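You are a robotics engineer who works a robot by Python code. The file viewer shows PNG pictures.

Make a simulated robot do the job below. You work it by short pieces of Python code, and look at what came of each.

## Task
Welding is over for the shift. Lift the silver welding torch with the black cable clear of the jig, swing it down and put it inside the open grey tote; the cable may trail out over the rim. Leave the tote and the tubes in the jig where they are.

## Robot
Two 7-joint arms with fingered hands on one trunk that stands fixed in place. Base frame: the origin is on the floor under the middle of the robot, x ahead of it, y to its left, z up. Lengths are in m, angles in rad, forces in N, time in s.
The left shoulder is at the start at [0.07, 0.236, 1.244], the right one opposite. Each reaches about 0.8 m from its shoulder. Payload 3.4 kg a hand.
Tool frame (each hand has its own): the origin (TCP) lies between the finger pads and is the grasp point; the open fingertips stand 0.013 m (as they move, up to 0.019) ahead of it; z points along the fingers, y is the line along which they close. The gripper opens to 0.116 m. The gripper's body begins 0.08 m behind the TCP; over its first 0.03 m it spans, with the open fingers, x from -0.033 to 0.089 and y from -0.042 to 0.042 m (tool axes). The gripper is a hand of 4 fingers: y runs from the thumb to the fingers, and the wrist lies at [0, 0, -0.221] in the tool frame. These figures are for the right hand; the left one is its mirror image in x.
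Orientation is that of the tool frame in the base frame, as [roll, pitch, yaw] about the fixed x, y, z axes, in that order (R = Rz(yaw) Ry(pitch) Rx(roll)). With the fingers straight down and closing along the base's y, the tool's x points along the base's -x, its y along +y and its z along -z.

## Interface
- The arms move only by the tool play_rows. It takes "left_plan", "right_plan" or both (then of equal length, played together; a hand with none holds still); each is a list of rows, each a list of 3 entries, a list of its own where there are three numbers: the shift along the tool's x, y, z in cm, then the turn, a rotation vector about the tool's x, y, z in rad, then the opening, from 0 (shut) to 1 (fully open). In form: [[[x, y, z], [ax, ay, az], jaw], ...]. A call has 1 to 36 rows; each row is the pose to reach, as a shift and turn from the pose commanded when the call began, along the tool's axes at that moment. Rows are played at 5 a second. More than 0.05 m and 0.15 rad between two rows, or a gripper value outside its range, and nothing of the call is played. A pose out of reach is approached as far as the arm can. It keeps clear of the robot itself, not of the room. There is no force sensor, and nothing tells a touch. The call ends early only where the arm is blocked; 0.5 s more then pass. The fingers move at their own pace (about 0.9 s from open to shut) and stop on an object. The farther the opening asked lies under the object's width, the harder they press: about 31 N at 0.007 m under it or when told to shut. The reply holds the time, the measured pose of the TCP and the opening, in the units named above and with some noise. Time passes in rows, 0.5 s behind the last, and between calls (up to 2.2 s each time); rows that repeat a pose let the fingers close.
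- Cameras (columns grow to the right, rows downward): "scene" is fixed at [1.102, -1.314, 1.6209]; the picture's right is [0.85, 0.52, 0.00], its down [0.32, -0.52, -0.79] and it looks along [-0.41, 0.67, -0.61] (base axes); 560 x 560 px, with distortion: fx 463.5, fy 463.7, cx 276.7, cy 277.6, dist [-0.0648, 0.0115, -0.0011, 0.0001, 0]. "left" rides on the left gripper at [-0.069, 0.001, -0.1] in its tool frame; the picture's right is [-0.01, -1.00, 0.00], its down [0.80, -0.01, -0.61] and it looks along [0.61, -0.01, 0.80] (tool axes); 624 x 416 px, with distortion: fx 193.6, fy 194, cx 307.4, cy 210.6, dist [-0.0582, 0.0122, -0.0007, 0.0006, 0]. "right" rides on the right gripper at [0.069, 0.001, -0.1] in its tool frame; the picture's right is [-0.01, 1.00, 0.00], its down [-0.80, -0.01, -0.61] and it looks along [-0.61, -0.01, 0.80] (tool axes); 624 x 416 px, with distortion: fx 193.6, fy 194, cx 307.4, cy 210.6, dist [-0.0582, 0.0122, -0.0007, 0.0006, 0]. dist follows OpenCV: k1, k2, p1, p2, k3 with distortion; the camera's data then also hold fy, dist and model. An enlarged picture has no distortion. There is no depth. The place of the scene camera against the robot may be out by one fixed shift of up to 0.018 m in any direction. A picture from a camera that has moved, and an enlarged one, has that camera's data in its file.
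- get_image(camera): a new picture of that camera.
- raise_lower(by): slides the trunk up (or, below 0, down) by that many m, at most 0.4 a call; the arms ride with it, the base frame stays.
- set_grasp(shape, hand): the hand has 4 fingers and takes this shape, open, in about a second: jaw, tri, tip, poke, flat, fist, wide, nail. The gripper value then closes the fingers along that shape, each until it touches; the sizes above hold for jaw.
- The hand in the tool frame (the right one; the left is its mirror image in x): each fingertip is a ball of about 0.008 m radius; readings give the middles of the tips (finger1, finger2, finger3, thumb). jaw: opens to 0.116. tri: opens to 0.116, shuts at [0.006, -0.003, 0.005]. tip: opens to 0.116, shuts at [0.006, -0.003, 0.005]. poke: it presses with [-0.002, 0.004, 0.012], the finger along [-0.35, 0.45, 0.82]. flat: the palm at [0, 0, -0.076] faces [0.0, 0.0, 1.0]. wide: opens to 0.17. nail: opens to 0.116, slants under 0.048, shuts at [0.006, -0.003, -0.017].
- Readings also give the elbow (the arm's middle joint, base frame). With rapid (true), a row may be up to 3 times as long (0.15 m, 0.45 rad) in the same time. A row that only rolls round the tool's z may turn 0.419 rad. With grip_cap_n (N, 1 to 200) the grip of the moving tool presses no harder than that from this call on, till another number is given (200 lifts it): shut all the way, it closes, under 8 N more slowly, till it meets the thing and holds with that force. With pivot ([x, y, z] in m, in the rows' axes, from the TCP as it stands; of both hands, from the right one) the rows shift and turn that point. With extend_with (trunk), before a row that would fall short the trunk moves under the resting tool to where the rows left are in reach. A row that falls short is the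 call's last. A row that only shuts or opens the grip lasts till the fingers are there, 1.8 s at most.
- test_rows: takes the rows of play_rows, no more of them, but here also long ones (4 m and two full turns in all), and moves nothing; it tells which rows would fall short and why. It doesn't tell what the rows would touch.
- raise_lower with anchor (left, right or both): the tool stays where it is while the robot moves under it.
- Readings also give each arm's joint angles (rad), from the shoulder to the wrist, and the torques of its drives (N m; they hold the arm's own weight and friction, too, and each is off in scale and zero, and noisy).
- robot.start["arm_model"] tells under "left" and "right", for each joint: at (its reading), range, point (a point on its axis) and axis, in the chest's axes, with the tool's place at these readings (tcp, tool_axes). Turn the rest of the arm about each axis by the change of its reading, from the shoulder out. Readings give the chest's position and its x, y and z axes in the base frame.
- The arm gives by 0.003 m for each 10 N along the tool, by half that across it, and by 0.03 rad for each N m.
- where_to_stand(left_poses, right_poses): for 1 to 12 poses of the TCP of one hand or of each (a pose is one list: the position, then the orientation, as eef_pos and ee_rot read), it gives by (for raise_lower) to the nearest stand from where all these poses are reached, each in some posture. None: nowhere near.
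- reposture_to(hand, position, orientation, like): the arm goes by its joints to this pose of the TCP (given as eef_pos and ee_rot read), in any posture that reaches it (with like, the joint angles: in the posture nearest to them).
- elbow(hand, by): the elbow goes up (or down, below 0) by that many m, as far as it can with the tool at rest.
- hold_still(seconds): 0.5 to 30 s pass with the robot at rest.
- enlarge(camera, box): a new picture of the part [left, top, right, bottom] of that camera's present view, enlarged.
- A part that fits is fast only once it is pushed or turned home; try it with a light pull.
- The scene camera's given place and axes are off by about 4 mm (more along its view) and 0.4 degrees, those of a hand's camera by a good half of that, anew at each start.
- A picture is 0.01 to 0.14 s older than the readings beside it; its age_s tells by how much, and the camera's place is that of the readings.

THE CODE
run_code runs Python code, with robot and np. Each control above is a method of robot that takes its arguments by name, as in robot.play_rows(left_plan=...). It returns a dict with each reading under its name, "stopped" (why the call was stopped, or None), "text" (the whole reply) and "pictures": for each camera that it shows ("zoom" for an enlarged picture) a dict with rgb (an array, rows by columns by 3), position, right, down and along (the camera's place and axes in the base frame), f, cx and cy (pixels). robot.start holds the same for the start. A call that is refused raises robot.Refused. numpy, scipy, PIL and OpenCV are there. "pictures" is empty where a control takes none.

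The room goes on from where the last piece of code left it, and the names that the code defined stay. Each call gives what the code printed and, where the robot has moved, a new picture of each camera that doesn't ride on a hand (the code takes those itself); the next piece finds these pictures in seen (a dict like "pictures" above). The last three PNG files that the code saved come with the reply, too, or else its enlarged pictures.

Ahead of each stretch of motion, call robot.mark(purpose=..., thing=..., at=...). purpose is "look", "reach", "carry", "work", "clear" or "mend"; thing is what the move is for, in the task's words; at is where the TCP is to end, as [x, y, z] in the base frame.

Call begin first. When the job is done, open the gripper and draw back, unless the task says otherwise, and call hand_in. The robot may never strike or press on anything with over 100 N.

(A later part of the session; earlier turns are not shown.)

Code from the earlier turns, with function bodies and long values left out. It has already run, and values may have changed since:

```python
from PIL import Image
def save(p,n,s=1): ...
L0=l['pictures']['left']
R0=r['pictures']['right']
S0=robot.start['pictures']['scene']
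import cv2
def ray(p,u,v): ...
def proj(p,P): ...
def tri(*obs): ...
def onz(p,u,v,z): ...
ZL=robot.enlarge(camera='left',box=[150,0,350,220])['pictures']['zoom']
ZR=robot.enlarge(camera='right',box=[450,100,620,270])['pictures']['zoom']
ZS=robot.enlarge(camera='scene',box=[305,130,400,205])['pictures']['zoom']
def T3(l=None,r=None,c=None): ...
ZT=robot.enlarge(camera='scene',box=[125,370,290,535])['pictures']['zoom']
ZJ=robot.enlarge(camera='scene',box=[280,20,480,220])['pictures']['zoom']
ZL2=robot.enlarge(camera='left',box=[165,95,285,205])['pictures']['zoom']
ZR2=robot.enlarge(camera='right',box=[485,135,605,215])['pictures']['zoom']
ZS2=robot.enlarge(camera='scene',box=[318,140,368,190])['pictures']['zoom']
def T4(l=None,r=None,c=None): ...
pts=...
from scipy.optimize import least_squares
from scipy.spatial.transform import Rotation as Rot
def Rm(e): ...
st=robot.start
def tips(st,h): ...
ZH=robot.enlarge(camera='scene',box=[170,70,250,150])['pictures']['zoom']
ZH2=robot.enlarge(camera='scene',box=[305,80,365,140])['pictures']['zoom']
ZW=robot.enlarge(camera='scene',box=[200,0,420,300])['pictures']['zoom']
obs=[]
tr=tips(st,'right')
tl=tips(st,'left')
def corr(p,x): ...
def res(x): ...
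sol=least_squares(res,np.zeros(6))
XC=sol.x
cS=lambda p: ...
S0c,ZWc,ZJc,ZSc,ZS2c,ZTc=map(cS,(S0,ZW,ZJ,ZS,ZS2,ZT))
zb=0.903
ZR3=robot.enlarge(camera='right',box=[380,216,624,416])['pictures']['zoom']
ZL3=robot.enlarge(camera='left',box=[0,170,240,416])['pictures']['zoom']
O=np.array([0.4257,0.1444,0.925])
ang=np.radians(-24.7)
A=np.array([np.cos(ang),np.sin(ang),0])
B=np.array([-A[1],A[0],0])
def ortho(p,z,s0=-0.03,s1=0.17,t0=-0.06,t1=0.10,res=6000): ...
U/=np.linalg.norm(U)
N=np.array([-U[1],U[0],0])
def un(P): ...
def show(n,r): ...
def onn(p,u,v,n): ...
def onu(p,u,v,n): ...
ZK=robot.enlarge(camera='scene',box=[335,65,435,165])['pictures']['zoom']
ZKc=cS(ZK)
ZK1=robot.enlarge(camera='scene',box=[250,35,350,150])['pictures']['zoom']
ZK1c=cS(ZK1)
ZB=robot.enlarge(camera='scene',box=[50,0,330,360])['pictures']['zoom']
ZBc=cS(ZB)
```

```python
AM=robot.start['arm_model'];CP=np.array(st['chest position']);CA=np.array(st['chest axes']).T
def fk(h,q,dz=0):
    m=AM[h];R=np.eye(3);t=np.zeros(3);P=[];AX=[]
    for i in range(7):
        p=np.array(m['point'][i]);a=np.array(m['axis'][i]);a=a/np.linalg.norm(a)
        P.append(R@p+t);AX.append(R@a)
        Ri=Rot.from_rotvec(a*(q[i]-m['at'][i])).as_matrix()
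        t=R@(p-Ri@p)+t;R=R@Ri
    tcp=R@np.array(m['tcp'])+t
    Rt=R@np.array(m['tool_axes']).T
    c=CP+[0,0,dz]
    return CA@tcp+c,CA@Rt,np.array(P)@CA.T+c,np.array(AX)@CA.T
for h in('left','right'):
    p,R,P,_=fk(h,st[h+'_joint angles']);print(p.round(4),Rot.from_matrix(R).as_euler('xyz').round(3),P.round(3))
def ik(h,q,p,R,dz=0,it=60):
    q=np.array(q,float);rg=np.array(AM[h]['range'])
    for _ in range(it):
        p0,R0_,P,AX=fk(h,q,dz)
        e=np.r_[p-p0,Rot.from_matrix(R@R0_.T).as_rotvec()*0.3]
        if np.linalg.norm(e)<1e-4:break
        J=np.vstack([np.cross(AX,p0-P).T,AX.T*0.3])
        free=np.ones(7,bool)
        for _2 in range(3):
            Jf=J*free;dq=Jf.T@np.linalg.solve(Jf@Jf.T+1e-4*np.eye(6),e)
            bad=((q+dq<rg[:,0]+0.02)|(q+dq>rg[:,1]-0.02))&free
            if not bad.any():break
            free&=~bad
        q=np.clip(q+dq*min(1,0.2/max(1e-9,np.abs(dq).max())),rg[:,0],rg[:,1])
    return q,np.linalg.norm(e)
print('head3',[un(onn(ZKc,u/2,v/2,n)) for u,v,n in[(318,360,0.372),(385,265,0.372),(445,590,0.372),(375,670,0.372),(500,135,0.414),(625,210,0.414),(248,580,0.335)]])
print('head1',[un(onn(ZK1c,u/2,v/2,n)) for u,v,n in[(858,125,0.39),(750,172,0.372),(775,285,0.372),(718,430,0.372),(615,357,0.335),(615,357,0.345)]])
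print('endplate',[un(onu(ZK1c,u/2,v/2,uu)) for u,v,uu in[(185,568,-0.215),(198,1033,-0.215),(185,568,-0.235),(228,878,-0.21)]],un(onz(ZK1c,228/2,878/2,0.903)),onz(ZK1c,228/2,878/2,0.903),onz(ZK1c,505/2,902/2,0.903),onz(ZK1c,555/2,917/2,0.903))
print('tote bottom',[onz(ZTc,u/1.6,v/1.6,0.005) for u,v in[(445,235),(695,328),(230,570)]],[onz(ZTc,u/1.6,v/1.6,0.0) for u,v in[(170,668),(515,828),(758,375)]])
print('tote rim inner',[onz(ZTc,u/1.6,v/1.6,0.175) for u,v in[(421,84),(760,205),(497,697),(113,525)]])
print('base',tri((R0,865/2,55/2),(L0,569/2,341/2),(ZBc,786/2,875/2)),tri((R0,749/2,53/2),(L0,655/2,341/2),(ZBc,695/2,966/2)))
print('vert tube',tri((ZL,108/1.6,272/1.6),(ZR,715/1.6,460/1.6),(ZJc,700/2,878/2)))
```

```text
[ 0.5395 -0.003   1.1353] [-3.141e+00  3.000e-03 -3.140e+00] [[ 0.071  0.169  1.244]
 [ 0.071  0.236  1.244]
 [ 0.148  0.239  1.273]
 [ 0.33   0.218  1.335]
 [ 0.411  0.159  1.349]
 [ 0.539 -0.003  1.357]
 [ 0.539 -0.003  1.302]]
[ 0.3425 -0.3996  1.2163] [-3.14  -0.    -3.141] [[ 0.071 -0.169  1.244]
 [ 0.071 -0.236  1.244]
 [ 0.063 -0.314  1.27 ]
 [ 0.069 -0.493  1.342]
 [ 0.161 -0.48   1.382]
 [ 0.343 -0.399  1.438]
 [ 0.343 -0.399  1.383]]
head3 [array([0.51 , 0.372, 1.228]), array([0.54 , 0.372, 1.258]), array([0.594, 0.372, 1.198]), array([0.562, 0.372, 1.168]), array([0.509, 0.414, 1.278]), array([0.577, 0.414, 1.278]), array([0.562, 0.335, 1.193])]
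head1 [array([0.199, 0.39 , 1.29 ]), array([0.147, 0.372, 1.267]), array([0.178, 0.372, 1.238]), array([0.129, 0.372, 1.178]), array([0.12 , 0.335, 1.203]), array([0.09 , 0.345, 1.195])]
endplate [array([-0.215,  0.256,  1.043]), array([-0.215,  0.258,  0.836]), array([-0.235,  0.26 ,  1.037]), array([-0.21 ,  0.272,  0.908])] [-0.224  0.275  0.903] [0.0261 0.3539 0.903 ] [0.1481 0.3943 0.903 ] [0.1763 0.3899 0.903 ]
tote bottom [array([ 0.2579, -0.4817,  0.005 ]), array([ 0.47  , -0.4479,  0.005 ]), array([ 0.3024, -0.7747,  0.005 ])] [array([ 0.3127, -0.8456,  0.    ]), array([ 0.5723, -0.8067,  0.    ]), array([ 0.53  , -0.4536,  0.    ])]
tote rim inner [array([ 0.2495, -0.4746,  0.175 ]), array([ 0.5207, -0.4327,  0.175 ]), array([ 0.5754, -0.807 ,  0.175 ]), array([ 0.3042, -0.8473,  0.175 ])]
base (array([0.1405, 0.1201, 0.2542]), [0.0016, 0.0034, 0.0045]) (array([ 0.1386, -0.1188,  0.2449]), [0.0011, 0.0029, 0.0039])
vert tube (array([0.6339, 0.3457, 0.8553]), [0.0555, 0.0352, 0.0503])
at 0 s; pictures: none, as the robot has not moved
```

```python
from scipy.interpolate import CubicSpline,PchipInterpolator
from scipy.spatial.transform import Slerp
Z=np.array([0,0,1.])
def P_un(u,n,z): return u*U+n*N+z*Z
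BOX={'bed':(-0.16,0.9,0.392,0.7,0.75,0.904),'wing':(-0.225,-0.16,0.275,0.7,0.85,0.91),'endplate':(-0.25,-0.212,0.256,0.8,0.83,1.045),
'ped':(-0.75,-0.355,0.26,0.72,0,0.76),'post1':(0.142,0.182,0.44,0.48,0.9,1.25),'post2':(0.218,0.262,0.476,0.52,0.9,1.11),'clamp2':(0.225,0.255,0.48,0.6,1.1,1.23),
'post4':(0.445,0.49,0.476,0.52,0.9,1.11),'clamp4':(0.455,0.485,0.48,0.6,1.1,1.23),'post3':(0.51,0.55,0.432,0.48,0.9,1.25),
'head1':(0.07,0.215,0.37,0.47,1.15,1.295),'knob1':(0.09,0.145,0.335,0.38,1.175,1.23),'ring1':(0.0,0.09,0.375,0.44,1.0,1.17),
'head3':(0.495,0.62,0.37,0.47,1.15,1.29),'knob3':(0.535,0.6,0.33,0.38,1.165,1.22),'ring3':(0.56,0.7,0.375,0.44,1.0,1.17)}
def spheres(h,q,dz=0,w=0.116):
    p,R,P,_=fk(h,q,dz);S=[];sg=1 if h=='right' else -1
    def cap(a,b,r,nm,k=8):
        for f in np.linspace(0,1,k): S.append((a+(b-a)*f,r,nm))
    cap(P[1],P[3],0.055,'upper');cap(P[3],P[3],0.07,'elbow',1);cap(P[3],P[5],0.045,'fore');cap(P[5],P[5],0.06,'wrist',1)
    T=lambda x,y,z:p+R@np.array([x*sg,y,z])
    cap(P[5],T(0,0,-0.13),0.04,'neck',4)
    for y in(-0.015,0.015): cap(T(0,y,-0.1),T(0,y,-0.1),0.036,'palm',1)
    cap(T(0.072,0,-0.1),T(0.06,0,-0.125),0.022,'cam',2);cap(T(-0.04,0,-0.1),T(-0.04,0,-0.12),0.018,'box',2)
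    for x in(-0.019,0.019):
        for y in(-1,1):
            cap(T(x,y*(w/2+0.008),0.005),T(x,y*(w/2+0.008),-0.025),0.009,'tip',3);cap(T(x,y*max(w/2+0.004,0.036),-0.04),T(x,y*0.03,-0.08),0.013,'fing',3)
    return S
def clear(S,skip=()):
    C=np.array([s[0] for s in S]);r=np.array([s[1] for s in S]);Q=np.c_[C@U,C@N,C[:,2]];best=(9,'','')
    for k,b in BOX.items():
        if k in skip: continue
        lo=np.array(b[::2]);hi=np.array(b[1::2]);d=np.linalg.norm(np.maximum(0,np.maximum(lo-Q,Q-hi)),axis=1)-r
        i=d.argmin()
        if d[i]<best[0]:best=(round(float(d[i]),3),S[i][2],k)
    return best
def pair(S1,S2):
    C1=np.array([s[0] for s in S1]);C2=np.array([s[0] for s in S2])
    d=np.linalg.norm(C1[:,None]-C2[None],axis=2)-np.array([s[1] for s in S1])[:,None]-np.array([s[1] for s in S2])[None]
    i,j=np.unravel_index(d.argmin(),d.shape);return round(float(d.min()),3),S1[i][2],S2[j][2]
def rows_from(p0,R0_,poses,jaws):
    return [[(R0_.T@(p-p0)*100).round(3).tolist(),Rot.from_matrix(R0_.T@R).as_rotvec().round(5).tolist(),float(round(j,4))] for (p,R),j in zip(poses,jaws)]
def path(W,n,ease=True):
    W=np.array(W);d=np.r_[0,np.cumsum(np.linalg.norm(np.diff(W,axis=0),axis=1))]
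    cs=PchipInterpolator(d,W) if len(W)>2 else (lambda x:W[0]+np.outer(x/d[-1],W[1]-W[0]))
    x=np.linspace(0,d[-1],400);Pp=cs(x);L=np.r_[0,np.cumsum(np.linalg.norm(np.diff(Pp,axis=0),axis=1))]
    f=prof(n) if ease else np.arange(1,n+1)/n
    return cs(np.interp(f*L[-1],L,x)),f
def prof(n,a=3,b=4):
    v=np.array([min(1,(i+0.7)/a,(n-i-0.3)/b) for i in range(n)]);return np.cumsum(v)/v.sum()
def slerp(Ra,Rb,f): return Slerp([0,1],Rot.from_matrix([Ra,Rb]))(np.clip(f,0,1)).as_matrix()
def steps(p0,R0_,poses):
    Ps=[p0]+[p for p,R in poses];Rs=[R0_]+[R for p,R in poses]
    return max(np.linalg.norm(a-b) for a,b in zip(Ps,Ps[1:])),max(Rot.from_matrix(a.T@b).magnitude() for a,b in zip(Rs,Rs[1:]))
tl_=np.radians(12)
RG=np.c_[-A,B*np.cos(tl_)+Z*np.sin(tl_),-Z*np.cos(tl_)+B*np.sin(tl_)]
PG=O+0.102*A-0.001*B;PG[2]=0.9245
PRE=PG-0.07*RG[:,2]
print(PG,un(PG),PRE,un(PRE),np.linalg.det(RG))
Rd=Rm([np.pi,0,np.pi])
pL0=np.array(st['left_eef_pos']);pR0=np.array(st['right_eef_pos'])
n=24
# left: up and back, hand tilting outward
dirL=np.array([0.75,-0.66,0]);tilt=np.radians(50)
RL=Rot.from_rotvec(np.cross(-Z,dirL)/np.linalg.norm(dirL)*tilt).as_matrix()@Rd
WL=np.array([0.23,-0.01,1.735]);pL1=WL+0.221*RL[:,2]
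nl=20
PL,fL=path([pL0,pL0+[-0.07,-0.03,0.12],pL0+[-0.145,-0.06,0.30],pL1],nl)
posL=[(p,R) for p,R in zip(PL,slerp(Rd,RL,(fL-0.15)/0.85))];posL+= [posL[-1]]*(n-nl)
PR,fR=path([pR0,P_un(0.42,0.12,1.08),P_un(0.335,0.30,1.01),PRE],n)
posR=[(p,R) for p,R in zip(PR,slerp(Rd,RG,fR/0.9))]
w0=0.058
jR=[1+(w0/0.116-1)*min(1,f/0.8) for f in fR]
print(pL1,steps(pL0,Rd,posL),steps(pR0,Rd,posR))
qL=np.array(st['left_joint angles']);qR=np.array(st['right_joint angles'])
for i in range(n):
    qL,eL=ik('left',qL,*posL[i]);qR,eR=ik('right',qR,*posR[i])
    SL=spheres('left',qL);SR=spheres('right',qR,w=jR[i]*0.116)
    print(i,round(eL,3),round(eR,3),clear(SL),clear(SR),pair(SL,SR),fk('left',qL)[2][3].round(2),fk('right',qR)[2][3].round(2))
print(qL.round(2),qR.round(2))
print('descent',min(clear(spheres('left',qL,dz)) for dz in np.arange(0,-0.75,-0.03)))
qg,e=ik('right',qR,PG,RG);print(qg.round(2),e,clear(spheres('right',qg,w=w0),skip=('bed',)))
rowsL=rows_from(pL0,Rd,posL,[1]*n);rowsR=rows_from(pR0,Rd,posR,jR)
t=robot.test_rows(left_plan=rowsL,right_plan=rowsR);print(t['text']);print(t.keys())
```

```text
[0.51794997 0.10086905 0.9245    ] [0.307 0.429 0.924] [0.51186841 0.08764679 0.99297033] [0.312 0.415 0.993] 1.0
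[ 0.35709266 -0.12184154  1.59294394] (np.float64(0.030380861104019108), 0.06074936484491233) (np.float64(0.02758535659378186), 0.02544219366202553)
0 0.0 0.0 (-0.028, 'elbow', 'head1') (0.313, 'tip', 'knob3') (0.283, 'fing', 'tip') [0.33 0.22 1.34] [ 0.07 -0.49  1.34]
1 0.0 0.0 (-0.021, 'elbow', 'head1') (0.304, 'fing', 'knob3') (0.263, 'fing', 'tip') [0.33 0.22 1.34] [ 0.07 -0.49  1.34]
2 0.0 0.0 (-0.009, 'elbow', 'head1') (0.29, 'fing', 'knob3') (0.234, 'tip', 'tip') [0.32 0.22 1.36] [ 0.08 -0.49  1.35]
3 0.0 0.0 (0.004, 'elbow', 'head1') (0.275, 'fing', 'knob3') (0.203, 'tip', 'tip') [0.32 0.22 1.37] [ 0.08 -0.49  1.35]
4 0.0 0.0 (0.019, 'elbow', 'head1') (0.26, 'fing', 'knob3') (0.174, 'tip', 'fing') [0.31 0.23 1.38] [ 0.09 -0.48  1.36]
5 0.0 0.0 (0.033, 'elbow', 'head1') (0.245, 'fing', 'knob3') (0.156, 'tip', 'fing') [0.3  0.24 1.4 ] [ 0.11 -0.48  1.37]
6 0.0 0.0 (0.048, 'elbow', 'head1') (0.231, 'fing', 'knob3') (0.133, 'fing', 'wrist') [0.29 0.25 1.41] [ 0.12 -0.47  1.38]
7 0.0 0.0 (0.061, 'upper', 'head1') (0.218, 'fing', 'knob3') (0.101, 'tip', 'wrist') [0.28 0.25 1.42] [ 0.14 -0.46  1.4 ]
8 0.0 0.0 (0.072, 'upper', 'head1') (0.206, 'fing', 'knob3') (0.073, 'tip', 'wrist') [0.27 0.26 1.43] [ 0.16 -0.44  1.41]
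9 0.0 0.0 (0.082, 'upper', 'head1') (0.197, 'fing', 'knob3') (0.061, 'tip', 'wrist') [0.26 0.26 1.44] [ 0.18 -0.43  1.41]
10 0.0 0.0 (0.091, 'upper', 'head1') (0.183, 'box', 'knob3') (0.068, 'tip', 'wrist') [0.25 0.26 1.45] [ 0.2  -0.41  1.42]
11 0.0 0.0 (0.1, 'upper', 'head1') (0.171, 'box', 'knob3') (0.092, 'tip', 'wrist') [0.24 0.26 1.46] [ 0.22 -0.39  1.42]
12 0.0 0.0 (0.109, 'upper', 'head1') (0.16, 'box', 'knob3') (0.125, 'tip', 'fore') [0.23 0.25 1.47] [ 0.24 -0.38  1.4 ]
13 0.0 0.016 (0.115, 'upper', 'head1') (0.147, 'box', 'knob3') (0.154, 'tip', 'fore') [0.22 0.24 1.47] [ 0.26 -0.38  1.39]
14 0.0 0.031 (0.122, 'upper', 'head1') (0.133, 'box', 'knob3') (0.179, 'tip', 'wrist') [0.21 0.23 1.48] [ 0.27 -0.38  1.37]
15 0.0 0.046 (0.129, 'upper', 'head1') (0.118, 'wrist', 'knob3') (0.206, 'tip', 'wrist') [0.2  0.22 1.49] [ 0.28 -0.38  1.34]
16 0.0 0.063 (0.136, 'upper', 'head1') (0.118, 'wrist', 'knob3') (0.229, 'tip', 'wrist') [0.19 0.2  1.49] [ 0.28 -0.38  1.34]
17 0.0 0.083 (0.142, 'upper', 'head1') (0.117, 'wrist', 'knob3') (0.246, 'tip', 'wrist') [0.18 0.18 1.49] [ 0.28 -0.38  1.34]
18 0.0 0.103 (0.146, 'upper', 'head1') (0.116, 'wrist', 'knob3') (0.257, 'tip', 'elbow') [0.17 0.17 1.49] [ 0.28 -0.38  1.34]
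19 0.0 0.123 (0.147, 'upper', 'head1') (0.115, 'box', 'knob3') (0.26, 'tip', 'elbow') [0.16 0.16 1.49] [ 0.28 -0.38  1.34]
20 0.0 0.143 (0.147, 'upper', 'head1') (0.112, 'box', 'knob3') (0.26, 'tip', 'elbow') [0.16 0.16 1.49] [ 0.28 -0.38  1.34]
21 0.0 0.157 (0.147, 'upper', 'head1') (0.11, 'box', 'knob3') (0.26, 'tip', 'elbow') [0.16 0.16 1.49] [ 0.28 -0.38  1.34]
22 0.0 0.166 (0.147, 'upper', 'head1') (0.109, 'box', 'head3') (0.26, 'tip', 'elbow') [0.16 0.16 1.49] [ 0.28 -0.38  1.34]
23 0.0 0.17 (0.147, 'upper', 'head1') (0.108, 'box', 'head3') (0.26, 'tip', 'elbow') [0.16 0.16 1.49] [ 0.28 -0.38  1.34]
[ 2.76 -0.17 -1.33  0.54 -1.09  1.63 -0.48] [-1.08  2.5   0.96  1.9  -1.09  0.72  2.88]
descent (0.019, 'upper', 'wing')
[-1.08  2.5   0.85  1.94 -1.12  0.58  2.88] 0.20431962940026138 (0.125, 'wrist', 'knob3')
right hand would fall short: row 15, 16, 17, 18, 19, 20, 21, 22, 23, 24 (row 15: joint 2, 7 at its end (1 is at the shoulder); short by 0.011 m and 0.017 rad; the last pose is in reach with the trunk moved by 0.15 m; with extend_with the robot looks for a place from which the rows are in reach)
left fingertips at the last pose, as now bent (base frame): [[0.386, -0.065, 1.568], [0.356, -0.071, 1.546], [0.332, -0.183, 1.612], [0.363, -0.176, 1.634]]
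right fingertips at the last pose, as now bent (base frame): [[0.519, 0.156, 1.002], [0.554, 0.14, 1.002], [0.5, 0.023, 0.975], [0.465, 0.039, 0.975]]
dict_keys(['stopped', 'text', 'right hand would fall short', 'left fingertips at the last pose, as now bent (base frame)', 'right fingertips at the last pose, as now bent (base frame)', 'pictures'])
at 0 s; pictures: scene
```

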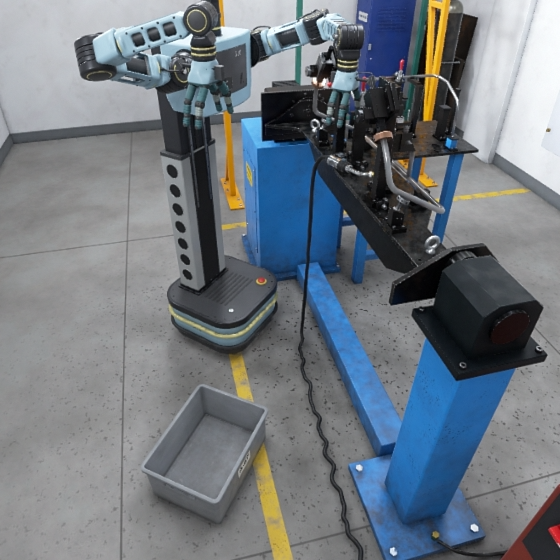

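```python
rng=np.random.default_rng(0)
def sols(h,p,R,dz=0,k=80):
    rg=np.array(AM[h]['range']);out=[]
    for _ in range(k):
        q,e=ik(h,rng.uniform(rg[:,0]*0.9,rg[:,1]*0.9),p,R,dz,it=120)
        if e<5e-4 and all(np.abs(q-o).max()>0.25 for o in out): out.append(q)
    out.sort(key=lambda q:(np.sign(q[5]),q[2]))
    for q in out:
        print(q.round(2),'margin',np.minimum(q-rg[:,0],rg[:,1]-q).min().round(2),'elbow',fk(h,q,dz)[2][3].round(2),clear(spheres(h,q,dz,w=0.058),skip=('bed',)))
    return out
print('grasp');sg=sols('right',PG,RG)
print('grasp flipped');RGf=RG@np.diag([-1,-1,1]);sgf=sols('right',PG,RGf)
def Rz(a): return Rot.from_rotvec([0,0,a]).as_matrix()
RT=Rz(np.radians(-72))@RG;PT=np.array([0.385,-0.62,0.03])
print('tote');stt=sols('right',PT,RT,-0.70)
```

```text
grasp
[ 1.15 -0.07 -1.27  1.04  1.06 -1.41 -0.11] margin 0.33 elbow [ 0.32 -0.19  1.14] (0.015, 'tip', 'post2')
[ 0.99 -0.14 -1.    1.04  0.78 -1.54 -0.2 ] margin 0.26 elbow [ 0.3  -0.17  1.11] (0.015, 'tip', 'post2')
[ 0.78 -0.35 -0.58  1.04  0.28 -1.67 -0.43] margin 0.06 elbow [ 0.27 -0.13  1.08] (0.015, 'tip', 'post2')
grasp flipped
[ 0.8  -0.32 -0.62  1.04  0.34 -1.66  2.74] margin 0.08 elbow [ 0.27 -0.13  1.08] (0.015, 'tip', 'post2')
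[ 1.72 -0.18 -2.22  1.04 -1.02  0.89 -0.12] margin 0.22 elbow [ 0.34 -0.17  1.27] (0.015, 'tip', 'post2')
[ 1.43 -0.05 -1.72  1.04 -1.62  1.17 -0.04] margin 0.35 elbow [ 0.34 -0.19  1.2 ] (0.015, 'tip', 'post2')
[ 1.1  -0.09 -1.19  1.04 -2.16  1.45 -0.13] margin 0.31 elbow [ 0.32 -0.19  1.13] (0.015, 'tip', 'post2')
[ 0.95 -0.17 -0.93  1.04 -2.44  1.56 -0.24] margin 0.23 elbow [ 0.3  -0.17  1.1 ] (0.015, 'tip', 'post2')
tote
[ 0.93  1.18 -1.91  0.83  2.3  -0.56 -0.58] margin 0.56 elbow [ 0.17 -0.48  0.46] (0.571, 'upper', 'wing')
[ 0.57  1.19 -1.29  0.83  1.92 -0.66 -0.47] margin 0.8 elbow [ 0.15 -0.48  0.44] (0.571, 'upper', 'wing')
[ 0.35  1.14 -0.87  0.83  1.68 -0.75 -0.43] margin 0.8 elbow [ 0.13 -0.48  0.42] (0.571, 'upper', 'wing')
[ 0.18  1.05 -0.47  0.83  1.42 -0.86 -0.44] margin 0.8 elbow [ 0.12 -0.47  0.4 ] (0.571, 'upper', 'wing')
[ 0.12  0.95 -0.21  0.83  1.23 -0.95 -0.47] margin 0.8 elbow [ 0.12 -0.46  0.39] (0.571, 'upper', 'wing')
[ 0.44  0.39  1.06  0.83 -0.04 -1.26 -0.98] margin 0.74 elbow [ 0.19 -0.36  0.33] (0.571, 'upper', 'wing')
[ 1.03  1.17 -2.09  0.83 -0.7   0.53  2.51] margin 0.47 elbow [ 0.18 -0.48  0.46] (0.571, 'upper', 'wing')
[ 0.67  1.19 -1.47  0.83 -1.11  0.63  2.65] margin 0.35 elbow [ 0.15 -0.48  0.45] (0.571, 'upper', 'wing')
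[ 0.52  1.18 -1.21  0.83 -1.27  0.68  2.68] margin 0.32 elbow [ 0.14 -0.48  0.44] (0.571, 'upper', 'wing')
[ 0.23  1.08 -0.59  0.83 -1.64  0.82  2.71] margin 0.29 elbow [ 0.13 -0.47  0.41] (0.571, 'upper', 'wing')
[ 0.15  1.   -0.33  0.83 -1.83  0.91  2.69] margin 0.31 elbow [ 0.12 -0.46  0.39] (0.571, 'upper', 'wing')
[ 0.22  0.58  0.57  0.83 -2.66  1.21  2.42] margin 0.21 elbow [ 0.14 -0.4   0.33] (0.571, 'upper', 'wing')
[0.77 0.32 1.63 0.83 2.5  1.17 1.88] margin 0.36 elbow [ 0.24 -0.35  0.36] (0.571, 'upper', 'wing')
[1.   0.38 2.05 0.83 2.07 1.01 1.73] margin 0.52 elbow [ 0.27 -0.36  0.4 ] (0.571, 'upper', 'wing')
[1.17 0.49 2.38 0.83 1.7  0.85 1.66] margin 0.19 elbow [ 0.28 -0.38  0.43] (0.571, 'upper', 'wing')
at 0 s; pictures: none, as the robot has not moved
```

```python
RG=RGf.copy()
def try_path(W,n=26,fy=0.9,f0=0.0,verbose=False):
    PR,fR=path(W,n)
    posR=[(p,R) for p,R in zip(PR,slerp(Rd,RG,(fR-f0)/(fy-f0)))]
    jR=[1+(w0/0.116-1)*min(1,f/0.8) for f in fR]
    rowsR=rows_from(pR0,Rd,posR,jR)
    t=robot.test_rows(right_plan=rowsR)
    q=np.array(st['right_joint angles']);em=0
    for i in range(n):
        q,e=ik('right',q,*posR[i]);em=max(em,e)
        if verbose:print(i,q.round(2),round(e,3),fk('right',q)[2][3].round(2))
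    print(np.round(steps(pR0,Rd,posR),3),t['text'].split('\n')[0][:230],'| mine',q.round(2),round(em,3))
    return posR,jR
_=try_path([pR0,P_un(0.42,0.12,1.08),P_un(0.335,0.30,1.01),PRE],verbose=True)
_=try_path([pR0,[0.37,-0.36,1.05],P_un(0.40,0.14,1.0),P_un(0.335,0.30,1.0),PRE])
_=try_path([pR0,[0.37,-0.38,1.0],P_un(0.40,0.14,0.98),P_un(0.335,0.30,1.0),PRE])
_=try_path([pR0,[0.44,-0.36,1.1],P_un(0.44,0.18,1.02),P_un(0.335,0.30,1.0),PRE])
_=try_path([pR0,[0.32,-0.33,1.08],P_un(0.36,0.14,1.0),P_un(0.325,0.30,1.0),PRE])
```

```text
0 [ 0.3   1.91  0.13  1.96 -1.09  1.83  1.97] 0.0 [ 0.07 -0.49  1.34]
1 [ 0.28  1.89  0.14  2.   -1.1   1.8   1.93] 0.0 [ 0.07 -0.49  1.34]
2 [ 0.24  1.88  0.17  2.07 -1.12  1.75  1.88] 0.0 [ 0.08 -0.5   1.34]
3 [ 0.17  1.88  0.21  2.12 -1.13  1.68  1.81] 0.0 [ 0.08 -0.49  1.34]
4 [ 0.08  1.91  0.26  2.17 -1.13  1.6   1.74] 0.0 [ 0.09 -0.49  1.34]
5 [-0.02  1.95  0.31  2.21 -1.14  1.51  1.66] 0.0 [ 0.1  -0.49  1.35]
6 [-0.11  1.99  0.37  2.25 -1.14  1.42  1.59] 0.0 [ 0.11 -0.48  1.36]
7 [-0.21  2.05  0.43  2.27 -1.14  1.33  1.52] 0.0 [ 0.13 -0.47  1.37]
8 [-0.31  2.12  0.49  2.28 -1.15  1.25  1.44] 0.0 [ 0.14 -0.46  1.38]
9 [-0.4   2.18  0.54  2.28 -1.16  1.17  1.37] 0.0 [ 0.16 -0.45  1.39]
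10 [-0.49  2.25  0.6   2.27 -1.17  1.1   1.31] 0.0 [ 0.18 -0.44  1.4 ]
11 [-0.57  2.33  0.65  2.25 -1.18  1.04  1.23] 0.0 [ 0.2  -0.42  1.4 ]
12 [-0.64  2.4   0.7   2.22 -1.2   0.99  1.16] 0.0 [ 0.22 -0.41  1.4 ]
13 [-0.72  2.47  0.75  2.19 -1.21  0.94  1.08] 0.0 [ 0.24 -0.39  1.4 ]
14 [-0.79  2.54  0.8   2.14 -1.22  0.91  0.99] 0.0 [ 0.25 -0.38  1.4 ]
15 [-0.94  2.54  0.93  2.08 -1.31  0.98  0.93] 0.0 [ 0.27 -0.37  1.37]
16 [-1.11  2.54  1.09  2.03 -1.41  1.06  0.84] 0.002 [ 0.29 -0.37  1.34]
17 [-1.11  2.54  1.07  2.03 -1.41  1.    0.7 ] 0.022 [ 0.29 -0.37  1.34]
18 [-1.11  2.54  1.06  2.02 -1.4   0.95  0.56] 0.042 [ 0.29 -0.37  1.34]
19 [-1.11  2.54  1.06  2.01 -1.39  0.91  0.42] 0.062 [ 0.29 -0.37  1.34]
20 [-1.11  2.54  1.05  2.   -1.38  0.86  0.27] 0.082 [ 0.29 -0.37  1.34]
21 [-1.11  2.54  1.05  1.99 -1.36  0.83  0.13] 0.103 [ 0.29 -0.37  1.34]
22 [-1.11  2.54  1.05  1.98 -1.36  0.8   0.12] 0.123 [ 0.29 -0.37  1.34]
23 [-1.11  2.54  1.05  1.97 -1.36  0.78  0.12] 0.137 [ 0.29 -0.37  1.34]
24 [-1.11  2.54  1.05  1.97 -1.36  0.77  0.11] 0.146 [ 0.29 -0.37  1.34]
25 [-1.11  2.54  1.05  1.97 -1.36  0.77  0.11] 0.15 [ 0.29 -0.37  1.34]
[0.025 0.132] right hand would fall short: row 18, 19, 20, 21, 22, 23, 24, 25, 26 (row 18: joint 1, 2 at its end (1 is at the shoulder); short by 0.017 m and 0.087 rad; the last pose is in reach with the trunk moved by 0.15 m; with extend_with  | mine [-1.11  2.54  1.05  1.97 -1.36  0.77  0.11] 0.15
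[0.029 0.132] right hand would fall short: row 24, 25, 26 (row 24: the arm would meet the other arm; short by 0.015 m and 0.0 rad; the last pose is in reach with the trunk moved by 0.15 m; with extend_with the robot looks for a place from which | mine [ 1.18 -0.02 -1.14  1.2  -2.09  1.6  -0.06] 0.0
[0.032 0.132] right hand would fall short: row 24, 25, 26 (row 24: the arm would meet the other arm; short by 0.014 m and 0.0 rad; the last pose is in reach with the trunk moved by 0.15 m; with extend_with the robot looks for a place from which | mine [ 1.19 -0.02 -1.15  1.2  -2.08  1.59 -0.06] 0.0
[0.028 0.132] right hand would fall short: row 18, 19, 20, 21, 22, 23, 24, 25, 26 (row 18: joint 1, 2 at its end (1 is at the shoulder); short by 0.005 m and 0.017 rad; the last pose is in reach with the trunk moved by 0.15 m; with extend_with  | mine [-1.06  2.54  1.    1.99 -1.33  0.74  0.1 ] 0.156
[0.028 0.132] right hand would fall short: row 24, 25, 26 (row 24: the arm would meet the other arm; short by 0.013 m and 0.0 rad; the last pose is in reach with the trunk moved by 0.15 m; with extend_with the robot looks for a place from which | mine [ 1.22 -0.   -1.19  1.2  -2.03  1.57 -0.05] 0.007
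at 0 s; pictures: scene
```

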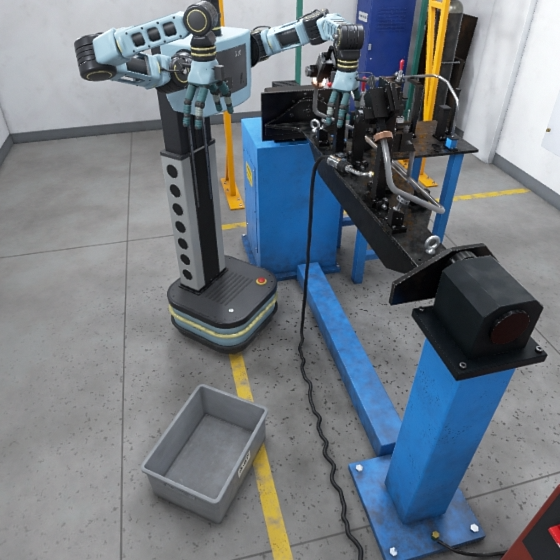

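```python
n=26;w0=0.053
PR,fR=path([pR0,[0.37,-0.36,1.05],P_un(0.40,0.14,1.0),P_un(0.335,0.30,1.0),PRE],n)
posR=[(p,R) for p,R in zip(PR,slerp(Rd,RG,fR/0.86))]
jR=[1+(w0/0.116-1)*np.clip((i-8)/10,0,1) for i in range(n)]
posL=posL[:nl]+[posL[nl-1]]*(n-nl)
print(steps(pR0,Rd,posR))
qL=np.array(st['left_joint angles']);qR=np.array(st['right_joint angles'])
for i in range(n):
    qL,eL=ik('left',qL,*posL[i]);qR,eR=ik('right',qR,*posR[i])
    SL=spheres('left',qL);SR=spheres('right',qR,w=jR[i]*0.116)
    print(i,round(eR,3),posR[i][0].round(2),clear(SR),pair(SL,SR),qR.round(2))
rowsL=rows_from(pL0,Rd,posL,[1]*n);rowsR=rows_from(pR0,Rd,posR,jR)
t=robot.test_rows(left_plan=rowsL,right_plan=rowsR);print(t['text'])
```

```text
(np.float64(0.02897359846615331), 0.1377523545999257)
0 0.0 [ 0.35 -0.4   1.21] (0.317, 'fing', 'knob3') (0.287, 'fing', 'tip') [ 0.32  1.89  0.11  1.96 -1.11  1.83  1.96]
1 0.0 [ 0.35 -0.4   1.19] (0.317, 'fing', 'knob3') (0.278, 'fing', 'tip') [ 0.35  1.83  0.06  2.   -1.16  1.83  1.9 ]
2 0.0 [ 0.35 -0.4   1.17] (0.319, 'fing', 'knob3') (0.265, 'fing', 'fing') [ 0.47  1.75 -0.08  2.05 -1.25  1.82  1.81]
3 0.0 [ 0.36 -0.39  1.14] (0.321, 'fing', 'knob3') (0.252, 'tip', 'fing') [ 0.6   1.74 -0.29  2.1  -1.3   1.73  1.68]
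4 0.0 [ 0.36 -0.39  1.11] (0.313, 'box', 'knob3') (0.248, 'tip', 'fing') [ 0.61  1.76 -0.39  2.15 -1.34  1.62  1.56]
5 0.0 [ 0.36 -0.38  1.08] (0.304, 'box', 'knob3') (0.231, 'fing', 'wrist') [ 0.59  1.75 -0.46  2.18 -1.39  1.54  1.45]
6 0.0 [ 0.37 -0.37  1.06] (0.293, 'box', 'knob3') (0.209, 'tip', 'wrist') [ 0.56  1.71 -0.49  2.21 -1.47  1.48  1.36]
7 0.0 [ 0.37 -0.34  1.04] (0.279, 'box', 'knob3') (0.187, 'tip', 'wrist') [ 0.52  1.62 -0.49  2.24 -1.55  1.48  1.3 ]
8 0.0 [ 0.38 -0.32  1.03] (0.265, 'box', 'knob3') (0.171, 'tip', 'wrist') [ 0.51  1.5  -0.48  2.28 -1.64  1.53  1.25]
9 0.0 [ 0.38 -0.29  1.02] (0.255, 'box', 'knob3') (0.162, 'tip', 'wrist') [ 0.53  1.38 -0.5   2.3  -1.73  1.6   1.2 ]
10 0.0 [ 0.38 -0.26  1.01] (0.238, 'fing', 'knob3') (0.163, 'tip', 'wrist') [ 0.56  1.25 -0.55  2.32 -1.8   1.66  1.13]
11 0.0 [ 0.38 -0.23  1.01] (0.225, 'fing', 'knob3') (0.172, 'tip', 'wrist') [ 0.6   1.14 -0.61  2.33 -1.87  1.71  1.06]
12 0.0 [ 0.38 -0.21  1.  ] (0.217, 'fing', 'knob3') (0.188, 'tip', 'wrist') [ 0.65  1.03 -0.68  2.32 -1.93  1.75  0.99]
13 0.0 [ 0.39 -0.18  1.  ] (0.207, 'palm', 'knob3') (0.209, 'tip', 'wrist') [ 0.7   0.93 -0.75  2.3  -1.97  1.78  0.91]
14 0.0 [ 0.39 -0.15  1.  ] (0.197, 'wrist', 'knob3') (0.217, 'tip', 'wrist') [ 0.76  0.83 -0.81  2.26 -2.    1.8   0.82]
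15 0.0 [ 0.4  -0.12  1.  ] (0.177, 'tip', 'bed') (0.224, 'tip', 'wrist') [ 0.81  0.73 -0.87  2.2  -2.03  1.81  0.72]
16 0.0 [ 0.41 -0.09  1.  ] (0.158, 'tip', 'bed') (0.236, 'tip', 'wrist') [ 0.87  0.64 -0.93  2.12 -2.05  1.8   0.61]
17 0.0 [ 0.42 -0.07  1.  ] (0.14, 'tip', 'bed') (0.249, 'tip', 'wrist') [ 0.92  0.55 -0.97  2.03 -2.06  1.79  0.48]
18 0.0 [ 0.43 -0.04  1.  ] (0.122, 'tip', 'bed') (0.26, 'tip', 'wrist') [ 0.97  0.47 -1.01  1.93 -2.06  1.77  0.35]
19 0.0 [ 0.45 -0.02  1.  ] (0.105, 'cam', 'head3') (0.267, 'tip', 'wrist') [ 1.02  0.38 -1.05  1.82 -2.06  1.74  0.21]
20 0.0 [0.46 0.01 1.  ] (0.092, 'cam', 'head3') (0.274, 'tip', 'wrist') [ 1.06  0.3  -1.08  1.7  -2.05  1.71  0.06]
21 0.0 [0.48 0.04 1.  ] (0.076, 'wrist', 'head1') (0.283, 'tip', 'wrist') [ 1.1   0.2  -1.1   1.57 -2.07  1.68  0.03]
22 0.0 [0.49 0.06 1.  ] (0.062, 'wrist', 'head1') (0.294, 'tip', 'wrist') [ 1.13  0.11 -1.12  1.43 -2.08  1.65 -0.  ]
23 0.0 [0.5  0.07 0.99] (0.047, 'tip', 'post2') (0.303, 'tip', 'wrist') [ 1.16  0.04 -1.13  1.31 -2.09  1.63 -0.03]
24 0.0 [0.51 0.08 0.99] (0.036, 'tip', 'post2') (0.309, 'tip', 'wrist') [ 1.17 -0.   -1.13  1.24 -2.1   1.61 -0.06]
25 0.0 [0.51 0.09 0.99] (0.031, 'tip', 'post2') (0.312, 'tip', 'wrist') [ 1.18 -0.02 -1.13  1.2  -2.1   1.6  -0.07]
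every row is in reach
left fingertips at the last pose, as now bent (base frame): [[0.386, -0.065, 1.568], [0.356, -0.071, 1.546], [0.332, -0.183, 1.612], [0.363, -0.176, 1.634]]
right fingertips at the last pose, as now bent (base frame): [[0.5, 0.023, 0.975], [0.465, 0.039, 0.975], [0.519, 0.156, 1.002], [0.554, 0.14, 1.002]]
at 0 s; pictures: scene
```

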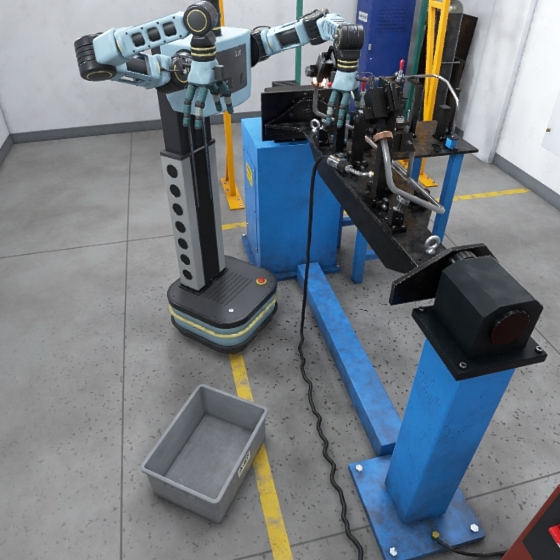

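```python
robot.mark(purpose='reach',thing='silver welding torch',at=PRE.round(3).tolist())
r1=robot.play_rows(left_plan=rowsL,right_plan=rowsR);print(r1['text'])
cmdR=(PRE.copy(),RG.copy());cmdL=(pL1.copy(),RL.copy())
R1=robot.get_image(camera='right')['pictures']['right'];save(R1,'r1.png',2)
ZR4=robot.enlarge(camera='right',box=[200,60,420,260])['pictures']['zoom'];save(ZR4,'zr.png',2)
```

```text
time_s: 6.7
left_eef_pos: [0.3563, -0.1201, 1.5925]
left_ee_rot: [-2.473, 0.607, -2.922]
left_grip_width: 0.1157
left_shape: jaw
left_fingertips: [[-0.0194, 0.0661, 0.005], [0.0193, 0.0662, 0.005], [0.0199, -0.0651, 0.0048], [-0.0187, -0.0659, 0.0053]]
left_joint angles: [2.754, -0.166, -1.306, 0.545, -1.114, 1.644, -0.468]
left_joint torques: [3.14, 5.45, 2.08, -2.11, -0.29, -0.72, 0.02]
left_elbow: [0.162, 0.1631, 1.4902]
right_eef_pos: [0.5094, 0.0894, 0.9924]
right_ee_rot: [-2.935, -0.001, -0.43]
right_grip_width: 0.052
right_shape: jaw
right_fingertips: [[0.0188, 0.0344, 0.0054], [-0.0192, 0.0338, 0.0053], [-0.0194, -0.0338, 0.005], [0.0192, -0.0352, 0.0058]]
right_joint angles: [1.211, -0.009, -1.18, 1.216, -2.049, 1.581, -0.042]
right_joint torques: [10.25, -3.1, 3.02, 2.17, 0.13, -0.19, 0.1]
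right_elbow: [0.3268, -0.2071, 1.1604]
left joints allow a turn about the tool's z of: [2.443, -3.491]
right joints allow a turn about the tool's z of: [3.316, -2.967]
trunk travel left (down, up): [-0.751, 0.189]
chest position: [0.0033, -0.0, 1.2441]
chest axes: [[1.0, 0.0, -0.0024], [0.0, 1.0, 0.0001], [0.0024, -0.0001, 1.0]]
at 7 s; pictures: scene, r1.png, zr.png
```

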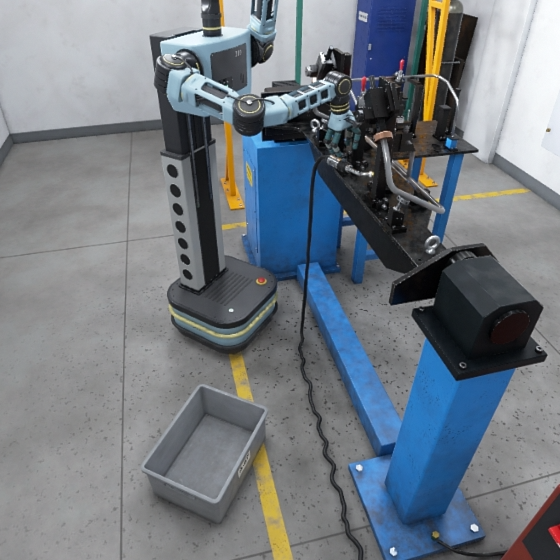

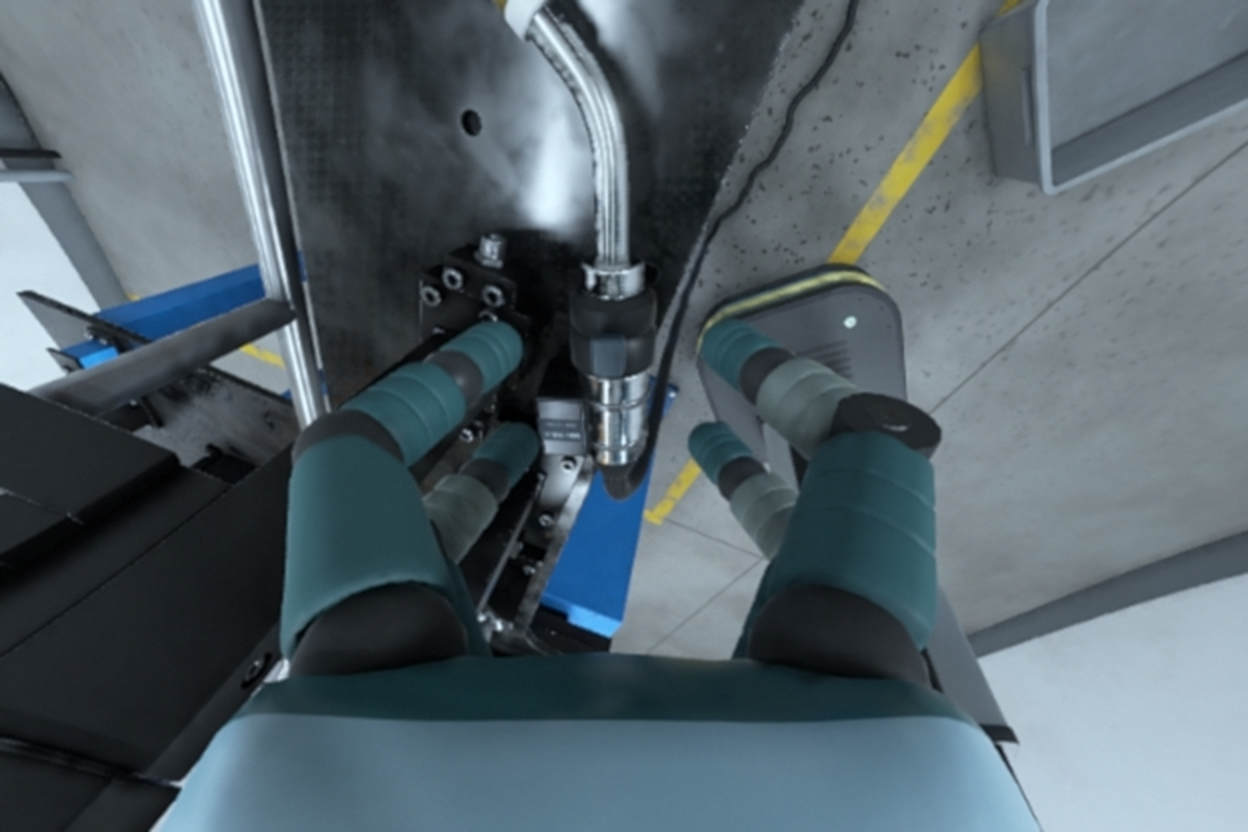

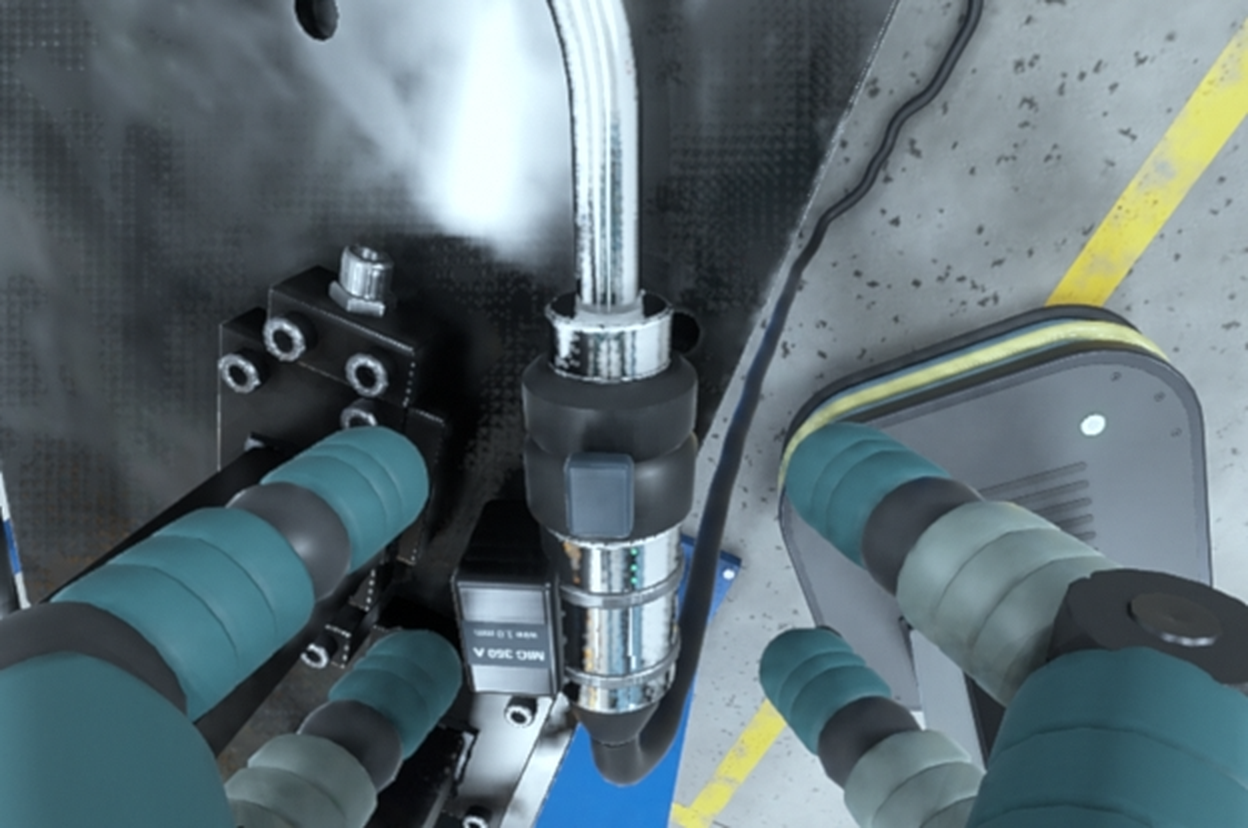

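```python
pm=np.array(r1['right_eef_pos']);Rmm=Rm(r1['right_ee_rot'])
def on_toolx(p,u,v,x,pm=pm,Rmm=Rmm):
    o,d=ray(p,u,v);o=Rmm.T@(o-pm);d=Rmm.T@d;return (o+d*(x-o[0])/d[0]).round(4)
print('thumb knuckle',on_toolx(R1,345/2,450/2,0.019),on_toolx(R1,290/2,460/2,0.019),'f1',on_toolx(R1,880/2,440/2,0.019),on_toolx(R1,940/2,440/2,0.019))
print('tips',on_toolx(R1,497/2,347/2,0.019),on_toolx(R1,727/2,345/2,0.019),'dip',on_toolx(R1,455/2,378/2,0.019),on_toolx(R1,765/2,375/2,0.019))
def stz(P): P=np.array(P)-O;return np.array([P@A,P@B,P[2]+O[2]]).round(4)
new={'button':(599,497),'b1':(367,373),'b2':(284,339),'b4':(239,372),'b5':(519,712),'lab_corner':(549,581),'lab_c2':(458,578),'lab_c3':(553,692)}
for k,uv in new.items():
    l,r,c=pts[k];X,e=tri((ZR4,uv[0]/2,uv[1]/2),(ZR2,r[0]/2,r[1]/2),(ZL2,l[0]/2,l[1]/2));print(k,stz(X),e,stz(onz(ZR4,uv[0]/2,uv[1]/2,X[2])))
print('post corner',stz(onz(ZR4,255/2,440/2,0.92)))
Image.fromarray(ortho(ZR4,0.924)).save('o.png')
ZS5=cS(robot.enlarge(camera='scene',box=[300,70,410,190])['pictures']['zoom']);save(ZS5,'zs.png',2)
ZR5=robot.enlarge(camera='right',box=[0,170,300,416])['pictures']['zoom'];save(ZR5,'zr.png',2)
print('descent L',min(clear(spheres('left',r1['left_joint angles'],dz),skip=('wing',)) for dz in np.arange(0,-0.75,-0.03)))
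```

```text
thumb knuckle [ 0.019  -0.0566 -0.0412] [ 0.019  -0.0668 -0.0443] f1 [ 0.019   0.0562 -0.0391] [ 0.019   0.0695 -0.0393]
tips [ 0.019  -0.0354  0.0052] [0.019  0.0337 0.0053] dip [ 0.019  -0.0424 -0.0126] [ 0.019   0.0397 -0.0122]
button [ 0.0943 -0.0033  0.9493] [0.0007, 0.0003, 0.0009] [ 0.0937 -0.0028  0.9493]
b1 [0.1108 0.0539 0.9325] [0.0005, 0.0001, 0.0004] [0.1105 0.0544 0.9325]
b2 [0.1173 0.0729 0.9319] [0.0007, 0.0003, 0.0004] [0.1168 0.0735 0.9319]
b4 [0.1064 0.0914 0.9264] [0.0004, 0.0002, 0.0004] [0.1062 0.0919 0.9264]
b5 [0.0028 0.0297 0.9251] [0.0003, 0.0013, 0.0013] [0.003  0.0299 0.9251]
lab_corner [0.0673 0.0106 0.9443] [0.0005, 0.0005, 0.0008] [0.0674 0.0111 0.9443]
lab_c2 [0.0676 0.0327 0.9472] [0.0003, 0.0004, 0.0007] [0.0673 0.0329 0.9472]
lab_c3 [0.0307 0.0112 0.9432] [0.0012, 0.0006, 0.0014] [0.0306 0.0124 0.9432]
post corner [0.0854 0.0983 0.92  ]
descent L (0.053, 'upper', 'endplate')
at 7 s; pictures: o.png, zs.png, zr.png
```

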